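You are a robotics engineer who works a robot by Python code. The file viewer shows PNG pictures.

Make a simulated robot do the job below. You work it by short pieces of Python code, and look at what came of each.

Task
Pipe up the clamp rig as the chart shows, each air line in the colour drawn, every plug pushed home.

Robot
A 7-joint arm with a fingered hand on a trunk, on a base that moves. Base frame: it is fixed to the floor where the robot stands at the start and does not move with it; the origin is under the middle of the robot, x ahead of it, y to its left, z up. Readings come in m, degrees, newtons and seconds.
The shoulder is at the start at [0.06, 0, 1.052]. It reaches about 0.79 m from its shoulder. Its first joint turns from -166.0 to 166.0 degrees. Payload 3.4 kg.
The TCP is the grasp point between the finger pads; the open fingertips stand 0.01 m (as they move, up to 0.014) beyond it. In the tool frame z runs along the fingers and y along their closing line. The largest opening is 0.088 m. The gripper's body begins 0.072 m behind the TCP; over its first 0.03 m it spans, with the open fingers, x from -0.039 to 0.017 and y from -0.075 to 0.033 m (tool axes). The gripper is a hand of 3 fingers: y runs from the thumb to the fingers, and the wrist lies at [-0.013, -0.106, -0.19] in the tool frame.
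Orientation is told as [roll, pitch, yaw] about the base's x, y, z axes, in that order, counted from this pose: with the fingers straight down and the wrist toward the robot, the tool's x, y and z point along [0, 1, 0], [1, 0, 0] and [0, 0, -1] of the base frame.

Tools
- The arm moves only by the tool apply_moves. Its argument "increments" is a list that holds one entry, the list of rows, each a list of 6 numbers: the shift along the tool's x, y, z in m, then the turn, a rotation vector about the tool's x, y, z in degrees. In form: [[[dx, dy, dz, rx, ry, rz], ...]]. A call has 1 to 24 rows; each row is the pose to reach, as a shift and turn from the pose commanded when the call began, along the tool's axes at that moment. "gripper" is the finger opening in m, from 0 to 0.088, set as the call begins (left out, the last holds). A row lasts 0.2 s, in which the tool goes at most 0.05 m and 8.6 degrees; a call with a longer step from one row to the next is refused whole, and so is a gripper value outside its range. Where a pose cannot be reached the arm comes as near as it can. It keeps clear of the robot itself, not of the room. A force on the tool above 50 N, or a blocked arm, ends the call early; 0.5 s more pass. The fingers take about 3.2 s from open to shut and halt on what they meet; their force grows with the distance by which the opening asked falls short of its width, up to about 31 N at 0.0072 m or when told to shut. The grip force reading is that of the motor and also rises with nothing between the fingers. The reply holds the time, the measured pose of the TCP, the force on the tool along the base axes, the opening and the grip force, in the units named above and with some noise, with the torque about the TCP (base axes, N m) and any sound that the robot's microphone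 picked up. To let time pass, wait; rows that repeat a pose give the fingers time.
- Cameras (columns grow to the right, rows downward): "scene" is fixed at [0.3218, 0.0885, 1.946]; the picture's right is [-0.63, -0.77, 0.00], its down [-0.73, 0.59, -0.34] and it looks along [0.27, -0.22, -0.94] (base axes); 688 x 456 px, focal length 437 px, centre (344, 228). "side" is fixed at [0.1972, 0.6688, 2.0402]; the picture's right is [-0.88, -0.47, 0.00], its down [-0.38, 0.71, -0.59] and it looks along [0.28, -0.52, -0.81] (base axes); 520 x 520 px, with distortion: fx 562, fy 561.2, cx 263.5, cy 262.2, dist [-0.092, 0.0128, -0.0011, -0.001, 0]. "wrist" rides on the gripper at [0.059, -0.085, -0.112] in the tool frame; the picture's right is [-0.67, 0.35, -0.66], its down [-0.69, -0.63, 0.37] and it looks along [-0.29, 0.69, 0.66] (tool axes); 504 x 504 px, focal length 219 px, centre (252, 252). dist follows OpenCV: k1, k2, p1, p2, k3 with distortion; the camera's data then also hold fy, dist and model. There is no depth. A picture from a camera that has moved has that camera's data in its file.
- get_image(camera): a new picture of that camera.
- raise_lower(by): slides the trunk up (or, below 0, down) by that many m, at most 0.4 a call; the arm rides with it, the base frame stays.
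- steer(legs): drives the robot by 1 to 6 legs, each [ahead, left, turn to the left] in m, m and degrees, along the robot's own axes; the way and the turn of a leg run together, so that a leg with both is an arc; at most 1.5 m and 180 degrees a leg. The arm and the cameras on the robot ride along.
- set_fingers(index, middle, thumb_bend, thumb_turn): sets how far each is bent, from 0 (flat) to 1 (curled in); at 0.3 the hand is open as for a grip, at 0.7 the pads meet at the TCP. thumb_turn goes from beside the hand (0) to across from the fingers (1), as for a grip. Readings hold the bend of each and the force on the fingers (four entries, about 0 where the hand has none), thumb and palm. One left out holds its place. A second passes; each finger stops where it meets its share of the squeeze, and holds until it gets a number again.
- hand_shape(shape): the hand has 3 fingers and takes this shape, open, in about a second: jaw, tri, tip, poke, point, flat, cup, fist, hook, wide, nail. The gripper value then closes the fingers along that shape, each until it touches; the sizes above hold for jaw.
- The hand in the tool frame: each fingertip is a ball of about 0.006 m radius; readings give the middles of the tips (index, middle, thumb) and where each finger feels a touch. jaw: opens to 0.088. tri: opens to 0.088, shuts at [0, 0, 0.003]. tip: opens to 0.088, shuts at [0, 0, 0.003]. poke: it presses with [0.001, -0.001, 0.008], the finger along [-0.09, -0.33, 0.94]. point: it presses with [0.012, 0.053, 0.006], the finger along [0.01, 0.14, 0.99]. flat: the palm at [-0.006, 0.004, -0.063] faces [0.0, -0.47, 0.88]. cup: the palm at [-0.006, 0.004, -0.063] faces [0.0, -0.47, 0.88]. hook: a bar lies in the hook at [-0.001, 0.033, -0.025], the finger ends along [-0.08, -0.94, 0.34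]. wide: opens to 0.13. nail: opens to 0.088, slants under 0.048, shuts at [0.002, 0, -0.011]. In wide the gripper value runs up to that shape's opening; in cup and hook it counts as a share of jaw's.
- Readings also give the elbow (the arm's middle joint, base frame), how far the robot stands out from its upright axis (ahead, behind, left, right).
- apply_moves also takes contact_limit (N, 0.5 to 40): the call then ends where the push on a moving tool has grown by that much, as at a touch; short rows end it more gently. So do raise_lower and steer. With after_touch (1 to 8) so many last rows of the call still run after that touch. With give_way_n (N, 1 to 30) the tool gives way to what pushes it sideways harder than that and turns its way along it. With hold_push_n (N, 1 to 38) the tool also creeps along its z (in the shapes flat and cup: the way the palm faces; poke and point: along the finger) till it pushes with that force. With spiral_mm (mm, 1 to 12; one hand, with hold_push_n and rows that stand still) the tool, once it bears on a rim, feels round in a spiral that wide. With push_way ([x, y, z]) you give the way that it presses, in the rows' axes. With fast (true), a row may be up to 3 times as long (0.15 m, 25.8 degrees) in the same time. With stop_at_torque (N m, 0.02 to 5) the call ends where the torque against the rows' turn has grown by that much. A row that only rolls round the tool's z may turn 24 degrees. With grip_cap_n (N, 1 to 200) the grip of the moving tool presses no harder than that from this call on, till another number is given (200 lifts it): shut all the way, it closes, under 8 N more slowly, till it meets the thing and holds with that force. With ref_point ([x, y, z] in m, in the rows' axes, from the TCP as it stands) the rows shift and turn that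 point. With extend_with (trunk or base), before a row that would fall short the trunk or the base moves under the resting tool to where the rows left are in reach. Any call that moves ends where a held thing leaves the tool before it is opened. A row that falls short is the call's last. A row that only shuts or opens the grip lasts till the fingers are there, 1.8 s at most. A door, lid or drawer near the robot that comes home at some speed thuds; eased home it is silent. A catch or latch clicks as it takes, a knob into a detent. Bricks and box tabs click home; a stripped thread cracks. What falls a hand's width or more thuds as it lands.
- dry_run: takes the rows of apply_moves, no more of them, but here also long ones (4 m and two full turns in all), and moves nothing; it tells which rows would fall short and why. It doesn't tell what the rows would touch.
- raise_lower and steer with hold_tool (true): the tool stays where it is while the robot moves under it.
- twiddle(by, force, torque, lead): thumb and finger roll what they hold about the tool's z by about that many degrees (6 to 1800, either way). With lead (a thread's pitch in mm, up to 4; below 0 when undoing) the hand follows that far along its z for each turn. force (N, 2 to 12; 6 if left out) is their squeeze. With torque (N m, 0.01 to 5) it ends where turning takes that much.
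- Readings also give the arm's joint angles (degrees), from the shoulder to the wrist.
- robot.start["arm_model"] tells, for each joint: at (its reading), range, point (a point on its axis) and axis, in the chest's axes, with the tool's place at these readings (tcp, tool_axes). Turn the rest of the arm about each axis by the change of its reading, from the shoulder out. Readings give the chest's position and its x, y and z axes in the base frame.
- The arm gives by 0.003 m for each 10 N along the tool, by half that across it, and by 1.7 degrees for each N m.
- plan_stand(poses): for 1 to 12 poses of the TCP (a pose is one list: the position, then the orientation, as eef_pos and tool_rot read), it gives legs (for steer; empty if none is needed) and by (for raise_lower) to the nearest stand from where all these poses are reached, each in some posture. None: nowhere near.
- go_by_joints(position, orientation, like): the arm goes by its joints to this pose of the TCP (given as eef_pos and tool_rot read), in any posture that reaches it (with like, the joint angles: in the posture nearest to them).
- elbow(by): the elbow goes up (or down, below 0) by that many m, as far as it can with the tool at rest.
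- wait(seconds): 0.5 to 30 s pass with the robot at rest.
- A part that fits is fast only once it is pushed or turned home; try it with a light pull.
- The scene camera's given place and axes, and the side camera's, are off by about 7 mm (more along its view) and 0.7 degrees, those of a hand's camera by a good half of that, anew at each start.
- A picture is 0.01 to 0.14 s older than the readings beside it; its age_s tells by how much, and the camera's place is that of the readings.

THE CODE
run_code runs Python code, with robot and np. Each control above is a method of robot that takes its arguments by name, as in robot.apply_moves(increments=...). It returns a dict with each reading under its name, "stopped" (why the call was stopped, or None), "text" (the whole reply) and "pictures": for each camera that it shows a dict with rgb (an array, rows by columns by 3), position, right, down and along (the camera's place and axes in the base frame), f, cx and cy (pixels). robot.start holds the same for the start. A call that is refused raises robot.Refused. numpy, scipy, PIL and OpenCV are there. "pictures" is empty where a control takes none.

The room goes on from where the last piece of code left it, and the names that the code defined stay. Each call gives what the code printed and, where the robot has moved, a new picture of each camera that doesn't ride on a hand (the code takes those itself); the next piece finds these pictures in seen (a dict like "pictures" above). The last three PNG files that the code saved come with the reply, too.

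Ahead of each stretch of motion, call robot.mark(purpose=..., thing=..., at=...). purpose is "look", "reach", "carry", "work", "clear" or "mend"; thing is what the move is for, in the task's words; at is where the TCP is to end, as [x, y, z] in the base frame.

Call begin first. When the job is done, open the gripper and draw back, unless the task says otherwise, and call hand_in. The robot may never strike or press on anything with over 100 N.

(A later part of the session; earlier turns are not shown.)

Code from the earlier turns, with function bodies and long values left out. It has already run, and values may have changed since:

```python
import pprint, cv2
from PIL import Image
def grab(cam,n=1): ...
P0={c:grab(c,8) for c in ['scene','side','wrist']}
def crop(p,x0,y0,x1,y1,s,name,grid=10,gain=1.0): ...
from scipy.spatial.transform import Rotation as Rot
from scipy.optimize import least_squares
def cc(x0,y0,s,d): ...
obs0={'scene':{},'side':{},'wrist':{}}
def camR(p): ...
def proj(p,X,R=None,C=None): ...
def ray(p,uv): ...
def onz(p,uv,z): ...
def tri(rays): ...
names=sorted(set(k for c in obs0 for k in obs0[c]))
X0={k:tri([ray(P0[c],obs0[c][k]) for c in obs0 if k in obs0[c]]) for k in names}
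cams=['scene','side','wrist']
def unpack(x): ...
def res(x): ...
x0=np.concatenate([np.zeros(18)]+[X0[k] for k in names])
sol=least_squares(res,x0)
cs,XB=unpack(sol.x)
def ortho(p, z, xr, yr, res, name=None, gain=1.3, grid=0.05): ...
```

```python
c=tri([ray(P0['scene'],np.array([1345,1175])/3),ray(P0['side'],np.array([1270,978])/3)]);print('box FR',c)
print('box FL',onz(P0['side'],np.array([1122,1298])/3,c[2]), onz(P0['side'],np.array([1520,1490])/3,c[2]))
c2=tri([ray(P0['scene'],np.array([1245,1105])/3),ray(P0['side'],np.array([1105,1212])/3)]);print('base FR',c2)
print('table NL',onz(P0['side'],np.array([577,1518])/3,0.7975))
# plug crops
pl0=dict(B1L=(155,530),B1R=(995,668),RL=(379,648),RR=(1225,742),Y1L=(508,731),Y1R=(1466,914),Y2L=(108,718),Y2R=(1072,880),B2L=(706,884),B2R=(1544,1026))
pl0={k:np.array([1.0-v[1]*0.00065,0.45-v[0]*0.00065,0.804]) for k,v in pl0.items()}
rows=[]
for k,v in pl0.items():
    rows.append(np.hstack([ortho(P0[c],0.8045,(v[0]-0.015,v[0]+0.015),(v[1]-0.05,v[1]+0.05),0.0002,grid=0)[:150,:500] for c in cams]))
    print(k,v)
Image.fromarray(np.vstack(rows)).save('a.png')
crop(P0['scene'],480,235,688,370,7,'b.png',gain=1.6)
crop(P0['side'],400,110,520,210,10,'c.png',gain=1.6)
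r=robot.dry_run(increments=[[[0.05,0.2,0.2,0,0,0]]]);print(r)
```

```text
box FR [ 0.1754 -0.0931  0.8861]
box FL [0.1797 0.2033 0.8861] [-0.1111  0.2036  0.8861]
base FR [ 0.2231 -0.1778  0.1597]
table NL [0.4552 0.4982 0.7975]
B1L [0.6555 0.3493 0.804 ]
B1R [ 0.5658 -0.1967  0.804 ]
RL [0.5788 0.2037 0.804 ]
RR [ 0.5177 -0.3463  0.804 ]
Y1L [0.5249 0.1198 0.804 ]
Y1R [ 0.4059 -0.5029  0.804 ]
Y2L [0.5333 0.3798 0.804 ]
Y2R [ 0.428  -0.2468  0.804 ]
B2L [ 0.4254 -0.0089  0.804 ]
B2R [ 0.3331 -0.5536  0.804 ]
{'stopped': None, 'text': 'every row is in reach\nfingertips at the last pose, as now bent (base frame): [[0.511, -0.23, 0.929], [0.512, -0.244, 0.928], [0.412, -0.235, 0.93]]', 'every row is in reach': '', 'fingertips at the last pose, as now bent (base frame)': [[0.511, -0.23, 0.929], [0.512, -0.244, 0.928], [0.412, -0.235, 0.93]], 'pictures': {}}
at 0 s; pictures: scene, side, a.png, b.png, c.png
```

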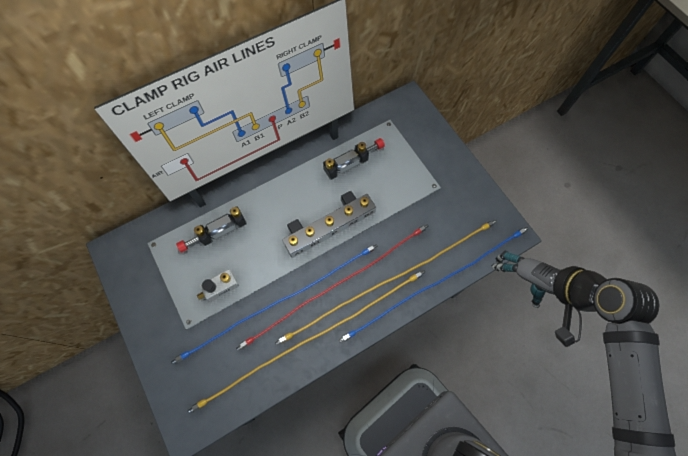

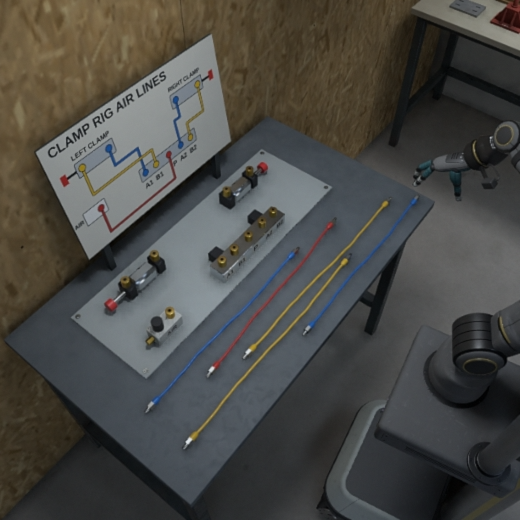

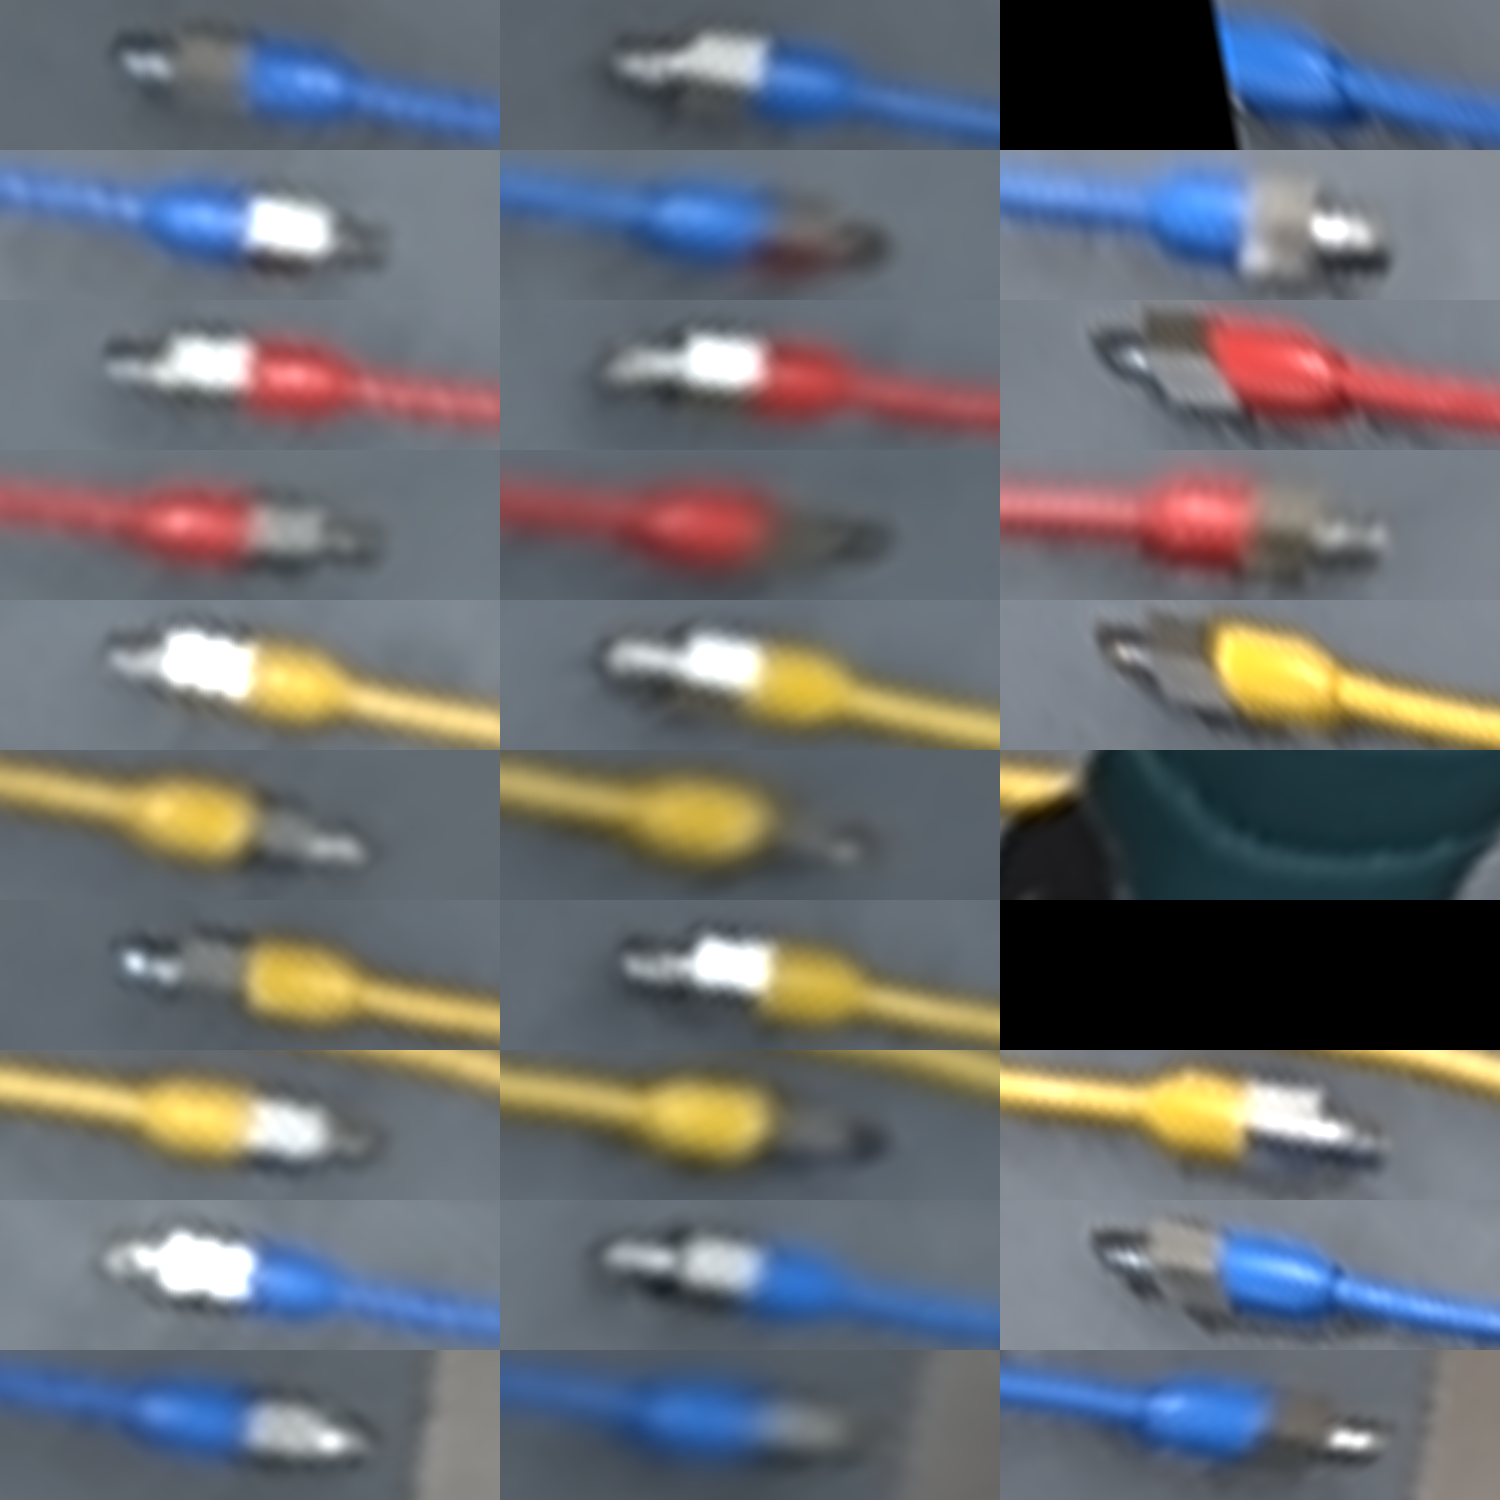

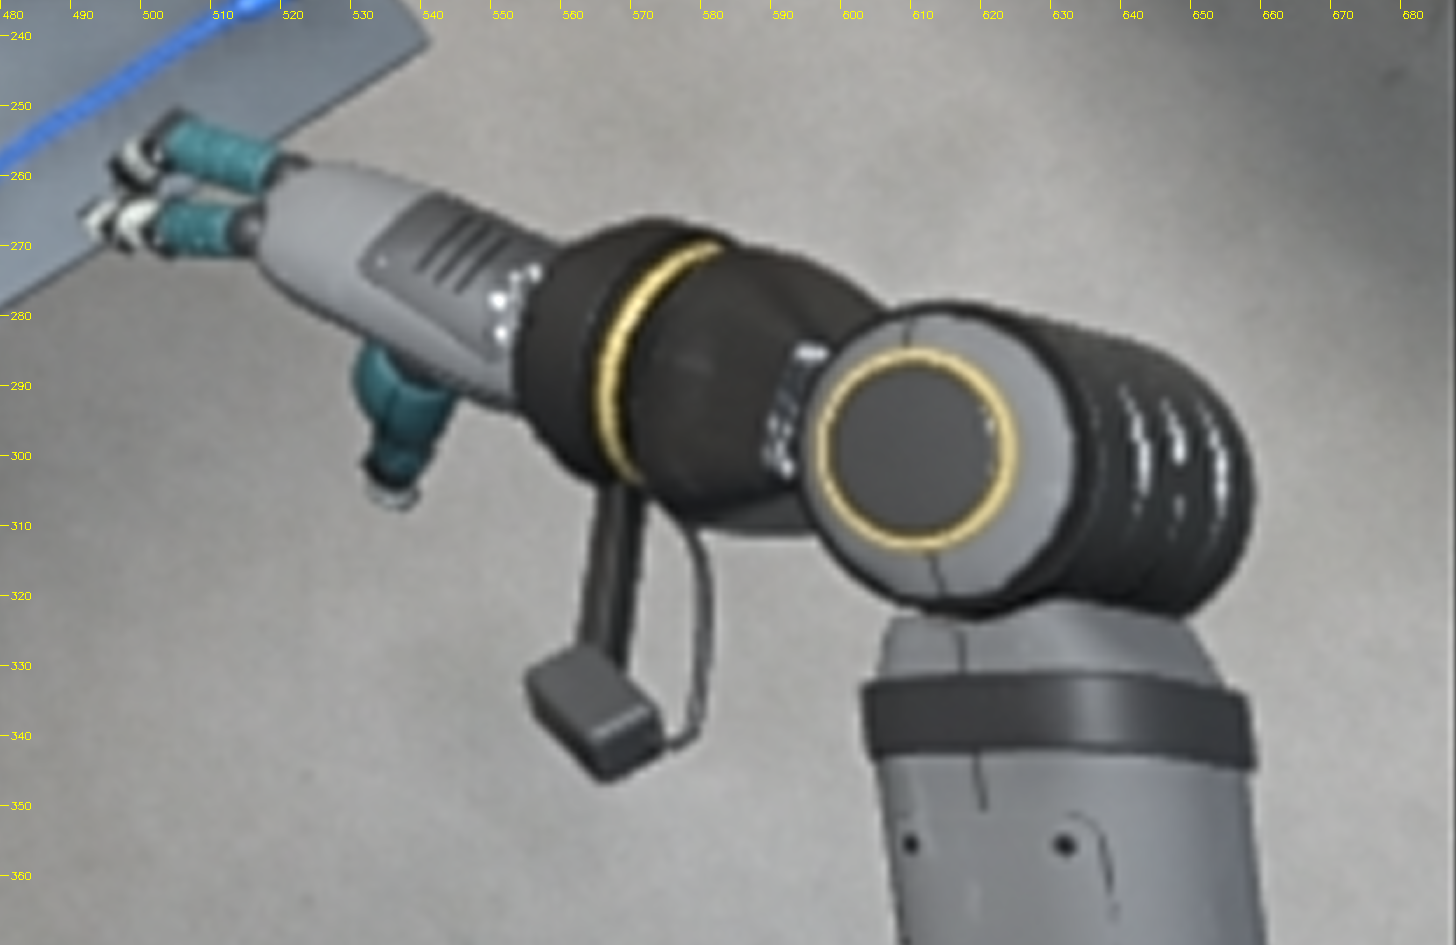

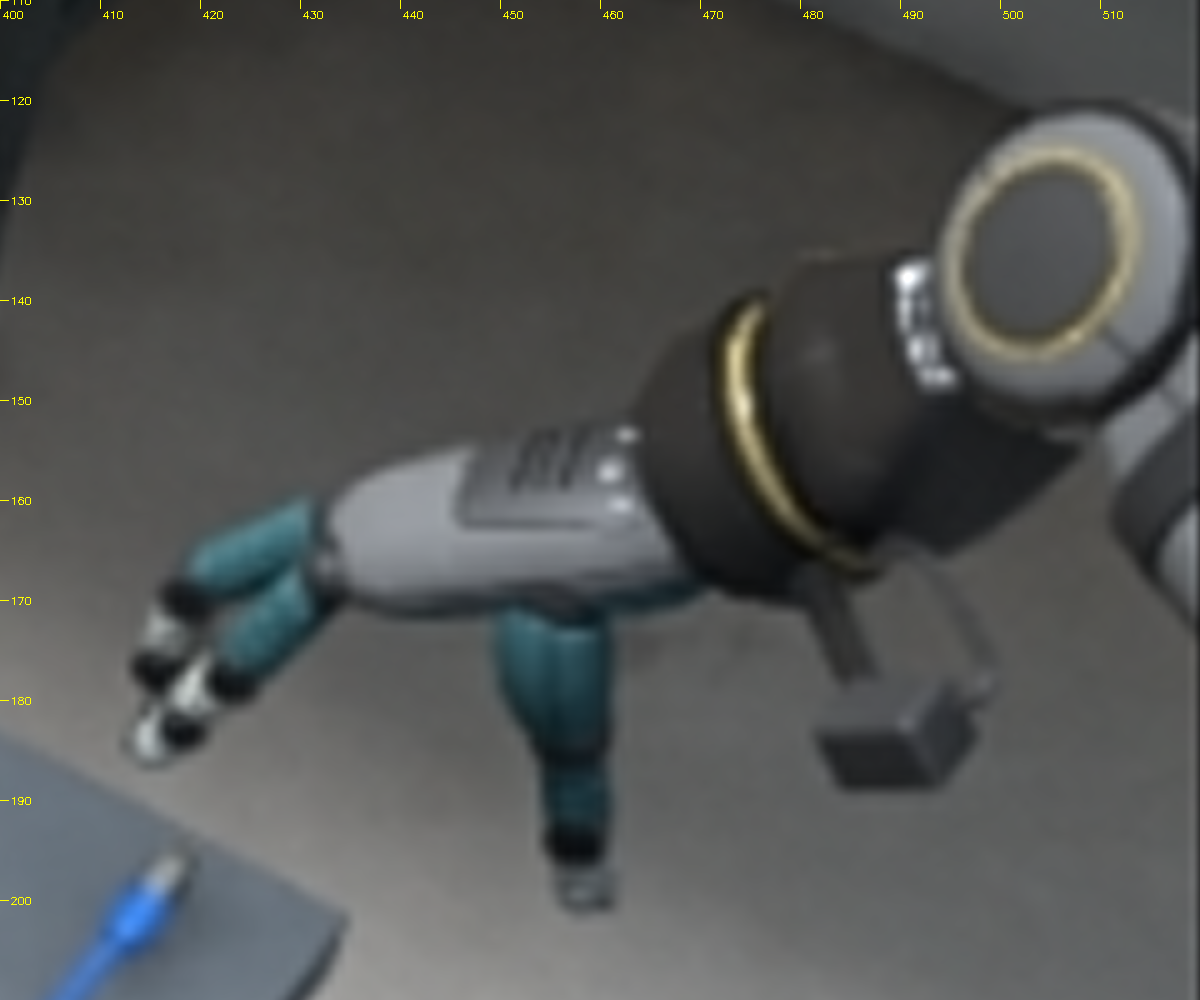

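```python
AM=robot.start['arm_model']
Ap=np.array(AM['point']);Aa=np.array(AM['axis']);Aa/=np.linalg.norm(Aa,axis=1)[:,None];Aq=np.array(AM['at']);Ar=np.array(AM['range'])
def nrm(v): v=np.array(v,float); return v/np.linalg.norm(v)
def rv(a,deg):
    a=nrm(a);t=np.radians(deg);K=np.array([[0,-a[2],a[1]],[a[2],0,-a[0]],[-a[1],a[0],0]]);return np.eye(3)+np.sin(t)*K+(1-np.cos(t))*K@K
def fk(q):
    R=np.eye(3);t=np.zeros(3);pts=[];axs=[]
    for i in range(7):
        p=R@Ap[i]+t;a=R@Aa[i];pts.append(p);axs.append(a)
        Ri=rv(a,q[i]-Aq[i]);R=Ri@R;t=Ri@(t-p)+p
    return R@np.array(AM['tcp'])+t,R@np.array(AM['tool_axes']).T,np.array(pts),np.array(axs)
def ik(p,R,q0,it=60,null=0.0):
    q=np.array(q0,float)
    for _ in range(it):
        t,Rt,pts,axs=fk(q)
        e=np.concatenate([p-t,0.3*Rot.from_matrix(R@Rt.T).as_rotvec()])
        if np.linalg.norm(e)<2e-4: break
        J=np.vstack([np.cross(axs,t-pts).T,0.3*axs.T])
        m=np.minimum(q-Ar[:,0],Ar[:,1]-q);W=np.diag(np.clip(m/25,0.05,1))
        dq=W@J.T@np.linalg.solve(J@W@J.T+1e-4*np.eye(6),e)
        dq=np.degrees(dq);dq*=min(1,12/np.abs(dq).max())
        q=np.clip(q+dq,Ar[:,0],Ar[:,1])
    return q,np.linalg.norm(e)
Z=np.array([0,0,1.])
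R0=np.array([[0,1,0],[1,0,0],[0,0,-1.]]).T
def rot2R(rpy): return Rot.from_euler('xyz',rpy,degrees=True).as_matrix()@R0
def R2rot(R): return Rot.from_matrix(R@R0.T).as_euler('xyz',degrees=True)
U=nrm((XB['B2']-XB['A1']+XB['RB']-XB['LB'])*[1,1,0]);V=np.cross(Z,U);O=XB['P']*[1,1,0]
HEAD=np.degrees(np.arctan2(V[1],V[0]));print(U,V,HEAD)
def uv2(u,v,z=0): return O+u*U+v*V+z*Z
def touv(X): return np.array([(X-O)@U,(X-O)@V,X[2]])
def hdir(a): # horizontal direction, a degrees left of V
    return rv(Z,a)@V
def Rgrip(s,a,sg,t):
    # s stem direction, a approach (perp to s); sg=+1: stem along +x tool ; tilt t
    s=nrm(s);a=nrm(a-s*(a@s));c,sn=np.cos(np.radians(t)),np.sin(np.radians(t))
    z=a*c+s*sn; x=sg*(s*c-a*sn); return np.array([x,np.cross(z,x),z]).T
def tochest(p,R,st):
    Rb=rv(Z,st[2]);return Rb.T@(p-np.array([st[0],st[1],st[3]])),Rb.T@R
from scipy.spatial.transform import Slerp
def simpath(wps,st,q,verbose=True):
    t,Rt,_,_=fk(q);worst=0
    for name,p,R in wps:
        pc,Rc=tochest(p,R,st);sl=Slerp([0,1],Rot.from_matrix([Rt,Rc]));mx=0;mm=999
        for s in np.linspace(0,1,9)[1:]:
            q,e=ik(t+(pc-t)*s,sl(s).as_matrix(),q);mx=max(mx,e);mm=min(mm,np.minimum(q-Ar[:,0],Ar[:,1]-q).min())
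        t,Rt=pc,Rc;pts=fk(q)[2]
        if verbose: print('%-8s err %.3f margin %3.0f'%(name,mx,mm),np.round(q),'elbow z %.2f'%(pts[3][2]+st[3]),'reach %.3f'%np.linalg.norm(pts[5]-pts[1]))
    return q
T=15
def pk(k): 
    sg=1 if k[-1]=='L' else -1
    return (k,pl0[k],Rgrip(-sg*U,-Z,sg,T))
def ins(k,sg,a): return (k,XB[k]+0.018*Z,Rgrip(-Z,hdir(a),sg,T))
for u in (-0.04,-0.1):
    b=uv2(u,-0.57);st=[b[0],b[1],HEAD,1.051];print(st)
    simpath([pk('B1R'),ins('A1',-1,60),pk('B1L'),ins('LA',1,-35),pk('Y1R'),ins('B1',-1,60),pk('Y1L'),ins('LB',1,-70),pk('RL'),ins('AIR',1,-40),pk('RR'),ins('P',-1,60),pk('B2L'),ins('A2',1,-30),pk('B2R'),ins('RA',-1,70),pk('Y2R'),ins('RB',-1,60),pk('Y2L'),ins('B2',1,-30)],st,Aq)
for k in XB: print(k,touv(XB[k]))
print(np.linalg.norm(Ap[3]-Ap[1]),np.linalg.norm(Ap[5]-Ap[3]))
```

```text
[-0.1668 -0.986   0.    ] [ 0.986  -0.1668  0.    ] -9.601370078290643
[np.float64(0.12887867519393126), np.float64(-0.023045870858225626), np.float64(-9.601370078290643), 1.051]
B1R      err 0.000 margin   0 [-136.  -33. -147.  130.   39.  -25.  -69.] elbow z 1.26 reach 0.305
A1       err 0.000 margin   0 [-112.  -84. -117.  119.  -31.  -31.   24.] elbow z 1.06 reach 0.352
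B1L      err 0.255 margin   0 [-164.  -84. -102.   92.   51.  -73.  -68.] elbow z 1.07 reach 0.449
LA       err 0.233 margin   0 [-164.  -84. -115.   74.   10.  -51. -151.] elbow z 1.06 reach 0.497
Y1R      err 0.000 margin   0 [ -90.  -51. -147.   95.   25.   15. -102.] elbow z 1.19 reach 0.436
B1       err 0.000 margin   0 [-117.  -66. -131.  116.  130.   37. -121.] elbow z 1.14 reach 0.362
Y1L      err 0.132 margin   0 [-164.  -23. -147.  146.  164.   29. -172.] elbow z 1.28 reach 0.237
LB       err 0.436 margin   0 [-164.  -84. -106.   52.   20.  -99. -156.] elbow z 1.07 reach 0.544
RL       err 0.382 margin   0 [-159.  -84. -105.  121.   46.  -72.  -63.] elbow z 1.07 reach 0.343
AIR      err 0.122 margin   0 [-164.  -84. -110.   97.   12.  -88. -151.] elbow z 1.07 reach 0.430
RR       err 0.003 margin   0 [ -79.  -76. -108.  119.   60.  -39. -149.] elbow z 1.10 reach 0.352
P        err 0.000 margin   0 [ -98.  -84. -117.  112.  111.   17. -122.] elbow z 1.06 reach 0.380
B2L      err 0.686 margin   0 [  85.  -84.  -81.  147.  132.  -90. -172.] elbow z 1.08 reach 0.233
A2       err 0.577 margin   0 [-57. 117. -79. 123.  15. -77.  18.] elbow z 0.93 reach 0.334
B2R      err 0.000 margin   1 [  30.  115. -105.   84.  -23.  -98.   74.] elbow z 0.95 reach 0.473
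RA       err 0.002 margin   4 [ 21. 102. -84.  14. -10. -65. 162.] elbow z 0.99 reach 0.575
Y2R      err 1.253 margin   0 [ 164.  118.  -66.    2. -122. -115.  159.] elbow z 0.92 reach 0.572
RB       err 0.750 margin   0 [  39.   91.   20.   22. -110.  -50.  152.] elbow z 1.02 reach 0.573
Y2L      err 0.000 margin  17 [-48.  50.  25.  94.  91. -43. -42.] elbow z 1.19 reach 0.441
B2       err 0.000 margin   8 [  3.  45. -25. 119. -33. -71. -55.] elbow z 1.21 reach 0.353
[np.float64(0.13888621464458484), np.float64(0.036113652078860456), np.float64(-9.601370078290643), 1.051]
B1R      err 0.000 margin   0 [-126.  -35. -147.  126.   31.  -19.  -70.] elbow z 1.25 reach 0.323
A1       err 0.000 margin   0 [-103.  -84. -117.  116.  -46.  -22.   36.] elbow z 1.06 reach 0.364
B1L      err 0.149 margin   0 [-164.  -84. -103.   97.   51.  -70.  -69.] elbow z 1.07 reach 0.430
LA       err 0.124 margin   0 [-156.  -82. -117.   81.    7.  -48. -148.] elbow z 1.07 reach 0.479
Y1R      err 0.000 margin   0 [ -91.  -60. -147.   77.   11.   25.  -91.] elbow z 1.15 reach 0.491
B1       err 0.000 margin   0 [-106.  -71. -127.  111.  111.   29. -110.] elbow z 1.12 reach 0.381
Y1L      err 0.135 margin   0 [-164.  -22. -147.  147.  164.   30. -172.] elbow z 1.28 reach 0.233
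LB       err 0.350 margin   0 [-164.  -84. -108.   53.   21.  -92. -156.] elbow z 1.07 reach 0.542
RL       err 0.290 margin   0 [-145.  -84. -105.  130.   43.  -69.  -67.] elbow z 1.07 reach 0.305
AIR      err 0.000 margin   0 [-164.  -84. -113.  105.   11.  -85. -148.] elbow z 1.07 reach 0.402
RR       err 0.000 margin   4 [ -81.  -69. -114.  108.   75.  -27. -161.] elbow z 1.13 reach 0.392
P        err 0.093 margin   0 [ -88.  -84. -105.  106.  150.   -5. -172.] elbow z 1.07 reach 0.400
B2L      err 0.353 margin   0 [ -12.  -61.  -81.  147.  109.  -20. -172.] elbow z 1.18 reach 0.233
A2       err 0.187 margin   0 [ -39.   93.  -74.  120.  164.   87. -172.] elbow z 1.03 reach 0.347
B2R      err 0.074 margin   0 [  45.   90.  -78.   60.  125.   79. -117.] elbow z 1.04 reach 0.530
RA       err 0.028 margin  19 [ 24.  95. -47.  21. 136.  68. -25.] elbow z 1.01 reach 0.574
Y2R      err 0.000 margin   6 [ -29.   83.  -75.  141.  137.   80. -125.] elbow z 1.07 reach 0.262
RB       err 0.053 margin  19 [ 31.  94. -45.  21. 135.  63. -24.] elbow z 1.01 reach 0.574
Y2L      err 0.000 margin   0 [-101.   49.  -43.  110.  164.   -6.  -82.] elbow z 1.20 reach 0.387
B2       err 0.109 margin   0 [ -28.   94.  -75.  113.  164.   91. -172.] elbow z 1.02 reach 0.374
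A1 [-0.1097  0.0001  0.8642]
A2 [ 0.0597 -0.0004  0.8644]
AIR [-0.308  -0.0006  0.8648]
B1 [-0.0595  0.0007  0.8645]
B2 [ 0.1098 -0.0003  0.8644]
LA [-0.207   0.15    0.8687]
LB [-0.3129  0.1498  0.8686]
P [0.     0.     0.8643]
RA [0.0869 0.1499 0.8686]
RB [0.1927 0.1502 0.8688]
cFL [-0.4588  0.218   0.8017]
cFR [0.3384 0.2169 0.8017]
cNL [-0.4588 -0.0545  0.8017]
cNR [ 0.3393 -0.0554  0.8017]
hBL [-0.3399  0.2418  0.9056]
hBR [0.2193 0.241  0.9079]
hTL [-0.3383  0.2924  1.2408]
sFL [-0.4455  0.2051  0.8029]
sFR [0.3243 0.2044 0.8029]
sNL [-0.4458 -0.0399  0.8031]
sNR [ 0.3253 -0.0402  0.8029]
tFL [-0.6081  0.3016  0.7975]
tFR [0.4853 0.3036 0.7975]
tNR [ 0.4857 -0.3286  0.7975]
0.2625705429022837 0.3124810074228512
at 0 s; pictures: none, as the robot has not moved
```

```python
def swivel(q):
    pts=fk(q)[2];n=nrm(pts[5]-pts[1]);up=nrm(Z-n*(n@Z));e=pts[3]-pts[1]
    return np.degrees(np.arctan2(e@np.cross(up,n),e@up))  # + = elbow to left
def iksw(p,R,sw,q0):
    def f(q):
        t,Rt,_,_=fk(q);return np.concatenate([p-t,0.3*Rot.from_matrix(R@Rt.T).as_rotvec(),[0.0005*(swivel(q)-sw)]])
    s=least_squares(f,q0,x_scale=10,max_nfev=60);return s.x,np.linalg.norm(s.fun[:6])
def wrap(a): return (a+180)%360-180
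def show(wps,st,sws=(-40,0,40)):
    for name,p,R in wps:
        pc,Rc=tochest(p,R,st);o='%-5s'%name
        for sw in sws:
            q,e=iksw(pc,Rc,sw,[0,45,0,100,0,-40,-90])
            if q[5]>0: q[4]+=180;q[5]*=-1;q[6]+=180
            o+=' | %.3f %s'%(e,' '.join('%4d'%v for v in wrap(q)))
        print(o)
b=uv2(-0.08,-0.57);st=[b[0],b[1],HEAD,1.051];print(st)
show([pk('B1R'),ins('A1',-1,60),ins('A1',-1,30),pk('B1L'),ins('LA',1,-35),pk('Y1R'),ins('B1',-1,60),pk('Y1L'),ins('LB',1,-70),pk('RL'),ins('AIR',1,-40),pk('RR'),ins('P',-1,60)],st)
b=uv2(0.15,-0.6);st=[b[0],b[1],HEAD,1.051];print(st)
show([pk('B2L'),ins('A2',1,-30),pk('B2R'),ins('RA',-1,70),pk('Y2R'),ins('RB',-1,60),pk('Y2L'),ins('B2',1,-30)],st)
print(swivel(Aq))
```

```text
[np.float64(0.1355503681610336), np.float64(0.016393811099831762), np.float64(-9.601370078290643), 1.051]
B1R   | 0.000   73   48   56  127   48  -33 -100 | 0.000   19   28    0  127    0  -16  -23 | 0.000  -35   48  -56  127  -48  -33   52
A1    | 0.000   55   60   43  117  -47  -42   63 | 0.000   13   46    0  117  -39  -64   91 | 0.000  -28   60  -43  117  -22  -81  119
A1    | 0.000   40   58   43  125    2  -72   43 | 0.000   -5   43    0  125   14  -67   78 | 0.000  -51   58  -43  125   21  -57  113
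B1L   | 0.000  -18   62   45   87   76  -45  -59 | 0.000  -50   50    0   87  109  -20  -61 | 0.000  -83   62  -45   87 -131  -14 -151
LA    | 0.000   10   68   42   79   15  -46 -129 | 0.000  -17   58    0   79   23  -38  -96 | 0.000  -45   68  -42   79   23  -28  -57
Y1R   | 0.000   97   62   45   83  164  -21  107 | 0.000   66   51    0   83 -117  -31   56 | 0.000   35   62  -45   83  -80  -55   51
B1    | 0.000   62   61   43  113  -60  -39   73 | 0.000   21   47    0  113  -48  -64   95 | 0.000  -19   61  -43  113  -28  -84  119
Y1L   | 0.000 -143  -45 -119  146   38  -44  -34 | 0.000  -27   21    0  146   12  -27   20 | 0.000   87  -45  119  146  -30  -34   90
LB    | 0.042  -41   94  -52   13  149  -56 -161 | 0.042  -40   93  -36   13  133  -57 -159 | 0.042  -42   96  -68   13  167  -55 -163
RL    | 0.000   13   49   55  127   53  -45  -40 | 0.000  -39   30    0  127   40  -20    1 | 0.000  -92   49  -55  127  -41  -20  110
AIR   | 0.000   -3   61   44  101   32  -77 -126 | 0.000  -41   48    0  101   52  -57 -104 | 0.000  -78   61  -44  101   66  -33  -83
RR    | 0.000   88   53   52  112   68  -14 -139 | 0.000   43   36    0  112  -69  -16   25 | 0.000   -1   53  -52  112  -63  -44   48
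P     | 0.000   68   63   42  106  -77  -37   86 | 0.000   30   50    0  106  -58  -64  100 | 0.000   -7   63  -42  106  -36  -86  121
[np.float64(0.06760837213165205), np.float64(-0.2053805904336714), np.float64(-9.601370078290643), 1.051]
B2L   | 0.000 -169  -46 -120  142   51  -55  -26 | 0.000  -51   23    0  142   46  -28    7 | 0.000   66  -46  120  142  -23  -18  102
A2    | 0.000   29   57   46  117    2  -60 -120 | 0.000  -15   41    0  117    8  -57  -83 | 0.000  -59   57  -46  117   11  -52  -45
B2R   | 0.000  114   48   57  129   50   -7 -134 | 0.000   59   28    0  129  -70  -26   10 | 0.000    4   48  -57  129  -62  -56   30
RA    | 0.000   25   82   39   50 -101  -28  126 | 0.000    8   76    0   50  -66  -43  129 | 0.000   -9   82  -39   50  -37  -55  142
Y2R   | 0.000 -126  -43 -115  151   50  -58  -69 | 0.000  -16   17    0  151   44  -31  -36 | 0.000  -86   43  -64  151  -17  -19   50
RB    | 0.000   35   81   39   53  -96  -27  122 | 0.000   16   74    0   53  -63  -43  127 | 0.000   -1   81  -39   53  -35  -55  140
Y2L   | 0.045  -70   89    9   13  131  -52  -85 | 0.045  -72   89   -5   13  147  -51  -87 | 0.045  -76   91  -44   13 -169  -50  -92
B2    | 0.000   38   56   47  119   -5  -56 -117 | 0.000   -6   40    0  119   -1  -58  -80 | 0.000  -51   56  -47  119    3  -58  -43
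-40.615860046029816
at 0 s; pictures: none, as the robot has not moved
```

```python
S={'r':robot.start}
LOG=[]
def upd(r,pr=True):
    S['r']=r;S['p']=np.array(r['eef_pos']);S['R']=rot2R(r['tool_rot'])
    LOG.append({k:v for k,v in r.items() if k!='pictures'})
    if pr:
        skip=('shape','trunk','stands out','chest axes','robot x','tool_rot','clock')
        print(' | '.join(l for l in r['text'].split('\n') if not l.startswith(skip)),'| rot',r['tool_rot'],'| t',r['clock'],'| stopped',r['stopped'])
    return r
upd(robot.start,False)
WP=[dict(P0['wrist'])];WP[0].pop('R');WP[0].pop('C');WP[0]['tp']=S['p'];WP[0]['tR']=S['R']
def wshot(n=4):
    ims=[];ps=[]
    for i in range(n):
        p=robot.get_image(camera='wrist')['pictures']['wrist'];ims.append(p['rgb'].astype(np.float32));ps.append(p)
    p=dict(p);p['f32']=np.mean(ims,0);p['rgb']=p['f32'].astype(np.uint8)
    for k in ('position','right','down','along'): p[k]=np.mean([q[k] for q in ps],0)
    p['tp']=S['p'].copy();p['tR']=S['R'].copy();p['tips']=np.array(S['r']['fingertips']);WP.append(p);return p
sB1R=nrm([-0.165,-0.986,0])
Rp=Rgrip(sB1R,-Z,-1,T)
pre=pl0['B1R']+0.13*Z
robot.mark(purpose='reach',thing='blue air line, right plug',at=[float(v) for v in pl0['B1R']+0.005*Z])
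upd(robot.steer(legs=[[0.1337,0.0277,-9.6]]));print(S['r']['robot x, y, heading'])
def stand():
    r=S['r'];return [r['chest position'][0],r['chest position'][1],r['robot x, y, heading'][2],r['chest position'][2]]
q,e=iksw(*tochest(pre,Rp,stand()),-10,[0,45,0,100,0,-40,-90]);print(q,e)
```

```text
eef_pos: [0.3415, -0.3085, 1.13] | contact_force: [0.5, 0.0, -0.5] | torque: [-0.02, -0.04, -0.02] | grip_width: 0.0876 | gripper_force: 0.2 | bend: [0.3, 0.3, 0.3, 0.97] | finger forces: [0.0, 0.0, 0.1, 0.0, 0.1, 0.0] | fingertips: [[0.0058, 0.0489, 0.0018], [-0.009, 0.0505, 0.0027], [0.0001, -0.0502, 0.001]] | joint angles: [-18.1, -33.0, -65.1, 102.4, -2.4, 66.7, -49.5] | elbow: [0.0666, -0.046, 1.2776] | chest position: [0.1306, 0.0169, 1.0507] | rot [0.0, -0.3, -9.8] | t 1.4 | stopped None
[0.132, 0.0189, -10.0]
[-105.9848  -11.4938 -121.5925  126.3527  -50.6788   11.6492   21.6209] 4.960192414853841e-07
at 1 s; pictures: scene, side
```

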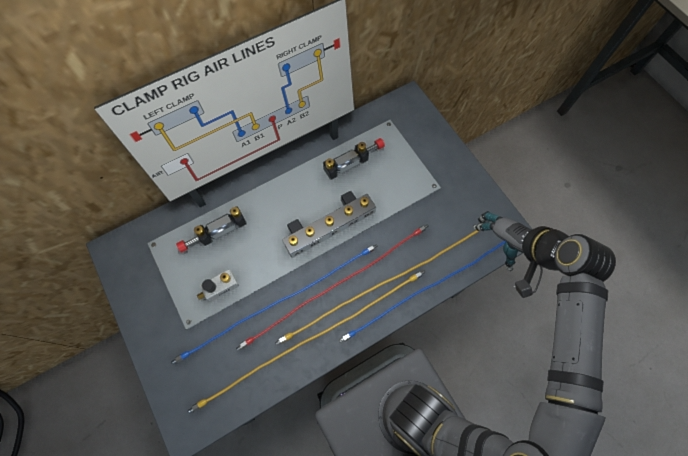

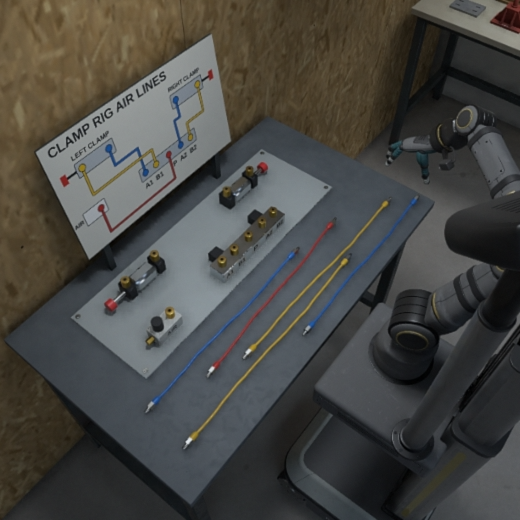

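```python
wshot()
def canon(q):
    q=np.array(q)
    if q[1]<0: q[0]+=180;q[1]*=-1;q[2]+=180
    if q[5]>0: q[4]+=180;q[5]*=-1;q[6]+=180
    return wrap(q)
pre=pl0['B1R']+0.10*Z
q,e=iksw(*tochest(pre,Rp,stand()),-25,[60,30,50,120,60,-30,-100]);q=canon(q);print(q,e)
q0=np.array(S['r']['joint angles']);st=stand()
for s in np.linspace(0,1,8):
    t=fk(q0+(q-q0)*s)[0];print(rv(Z,st[2])@t+[st[0],st[1],st[3]])
try:
    upd(robot.go_by_joints(position=pre.tolist(),orientation=R2rot(Rp).tolist(),like=q.tolist()))
    w=wshot();crop(w,0,0,504,504,3,'a.png',grid=20,gain=1.2)
except robot.Refused as ex: print(ex)
```

```text
[  82.0581   26.6554   69.2869  127.5621   88.5198  -20.993  -126.3488] 7.281765392566126e-09
[ 0.3395 -0.3099  1.1306]
[ 0.4195 -0.2902  1.1645]
[ 0.497  -0.2723  1.1531]
[ 0.5569 -0.262   1.1052]
[ 0.5906 -0.2557  1.0389]
[ 0.5984 -0.2458  0.9733]
[ 0.5874 -0.2261  0.9246]
[ 0.5658 -0.1967  0.904 ]
eef_pos: [0.5659, -0.1961, 0.9039] | contact_force: [-0.1, -0.7, 0.8] | torque: [0.0, 0.0, 0.0] | grip_width: 0.0877 | gripper_force: 0.1 | bend: [0.3, 0.3, 0.3, 0.97] | finger forces: [0.1, 0.0, 0.0, 0.1, 0.0, 0.0] | fingertips: [[0.0058, 0.0489, 0.0018], [-0.009, 0.0505, 0.0027], [0.0001, -0.0502, 0.001]] | joint angles: [80.4, 24.5, 66.5, 127.7, 89.8, -18.7, -126.3] | elbow: [0.2253, -0.1144, 1.28] | chest position: [0.1321, 0.0168, 1.051] | rot [-14.8, 0.0, -9.4] | t 4.9 | stopped None
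at 5 s; pictures: scene, side, a.png
```

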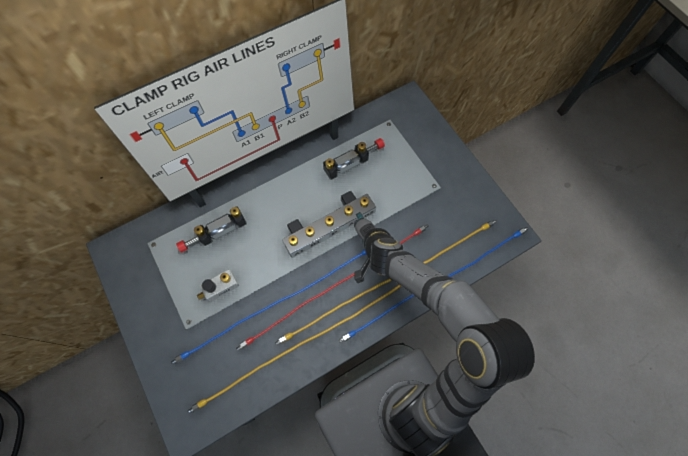

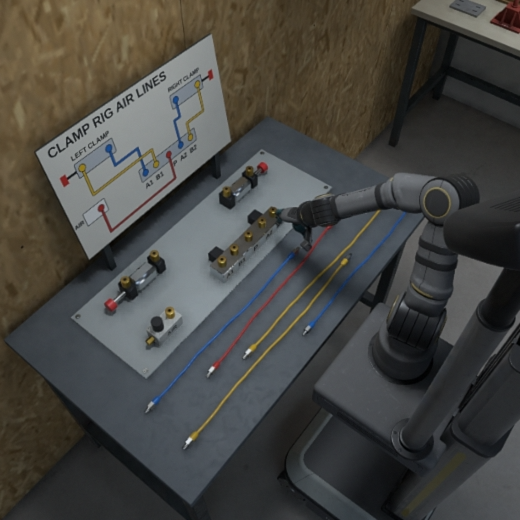

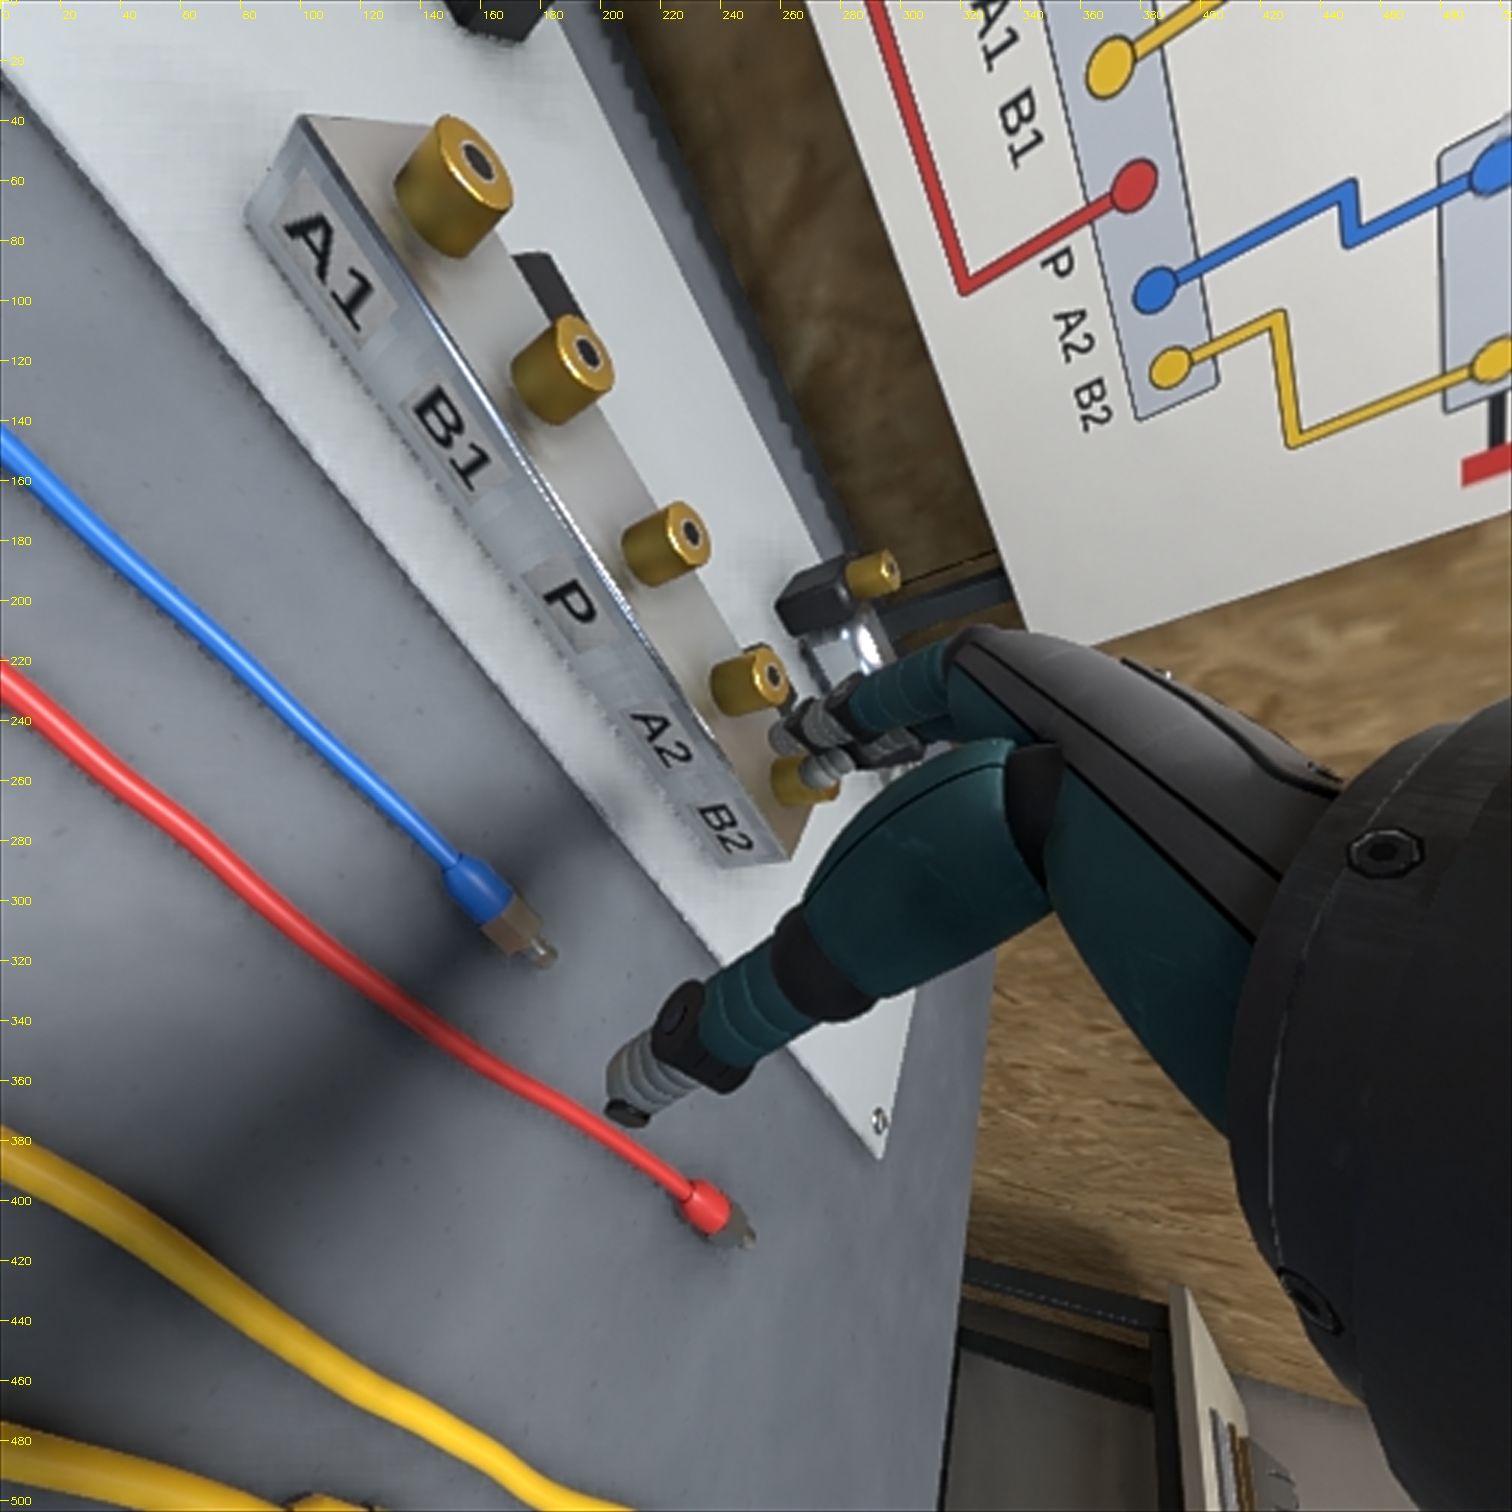

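```python
CAL={'w':np.zeros(6)}
Rw=camR(WP[0]);CAL['w']=np.concatenate([Rot.from_matrix(Rw.T@P0['wrist']['R']).as_rotvec(),Rw.T@(P0['wrist']['C']-WP[0]['position'])])
def wcal(p,x=None,d=None):
    x=CAL['w'] if x is None else x
    if d is not None: x=x+d
    R=camR(p);return R@Rot.from_rotvec(x[:3]).as_matrix(),p['position']+R@x[3:]
def setw(p):
    p['R'],p['C']=wcal(p);return p
_wshot=wshot
def wshot(n=4): return setw(_wshot(n))
for p in WP: setw(p)
PORTS=['A1','B1','P','A2','B2','AIR','LA','LB','RA','RB']
def findhole(p,X,sr=0.005):
    # match a dark disc on the port's top plane
    g=p['f32'][...,:2].mean(2).astype(np.float32)
    a=np.linspace(0,2*np.pi,16,endpoint=False);cir=np.stack([np.cos(a),np.sin(a),0*a],1)
    inn=np.vstack([cir*r for r in (0.001,0.0025,0.0035)]);out=np.vstack([cir*r for r in (0.0055,0.007)])
    c=proj(p,X);ui=proj(p,X+inn)-c;uo=proj(p,X+out)-c
    s=max(2.0,sr*p['f']/np.linalg.norm(X-p['C']))
    dx,dy=np.meshgrid(np.arange(-s,s,0.1),np.arange(-s,s,0.1))
    def m(uu): return np.mean([cv2.remap(g,(dx+c[0]+u[0]-.5).astype(np.float32),(dy+c[1]+u[1]-.5).astype(np.float32),cv2.INTER_CUBIC) for u in uu],0)
    sc=0.5*m(uo)-m(ui);i=np.unravel_index(sc.argmax(),sc.shape)
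    return c+[dx[i],dy[i]]
def patches(items,name,half=12,s=8,per=8):
    ims=[]
    for p,lab,uvs in items:
        c=np.round(uvs[0]);o=crop(p,c[0]-half,c[1]-half,c[0]+half,c[1]+half,s,None,grid=0,gain=1.3)
        for uv,col in zip(uvs,[(0,255,0),(255,0,255),(0,255,255)]):
            X=((uv-c+half)*s-0.5).round().astype(int);cv2.drawMarker(o,tuple(int(v) for v in X),col,cv2.MARKER_CROSS,7,1)
        cv2.putText(o,lab,(2,12),0,0.45,(255,255,0),1);ims.append(o)
    while len(ims)%per and len(ims)>per: ims.append(0*ims[0])
    Image.fromarray(np.vstack([np.hstack(ims[i:i+per]) for i in range(0,len(ims),per)])).save(name)
CAND={}
def detect(idx,name='b.png'):
    it=[]
    for i in idx:
        p=WP[i];CAND[i]={}
        for k in PORTS:
            if (XB[k]-p['C'])@p['R'][:,2]<0.03: continue
            c=proj(p,XB[k])
            if c.min()>6 and c.max()<498:
                uv=findhole(p,XB[k]);CAND[i][k]=uv;it.append((p,'%d %s'%(i,k),[uv,c]))
    patches(it,name)
detect([0,1,2])
```

```text
at 5 s; pictures: b.png
```

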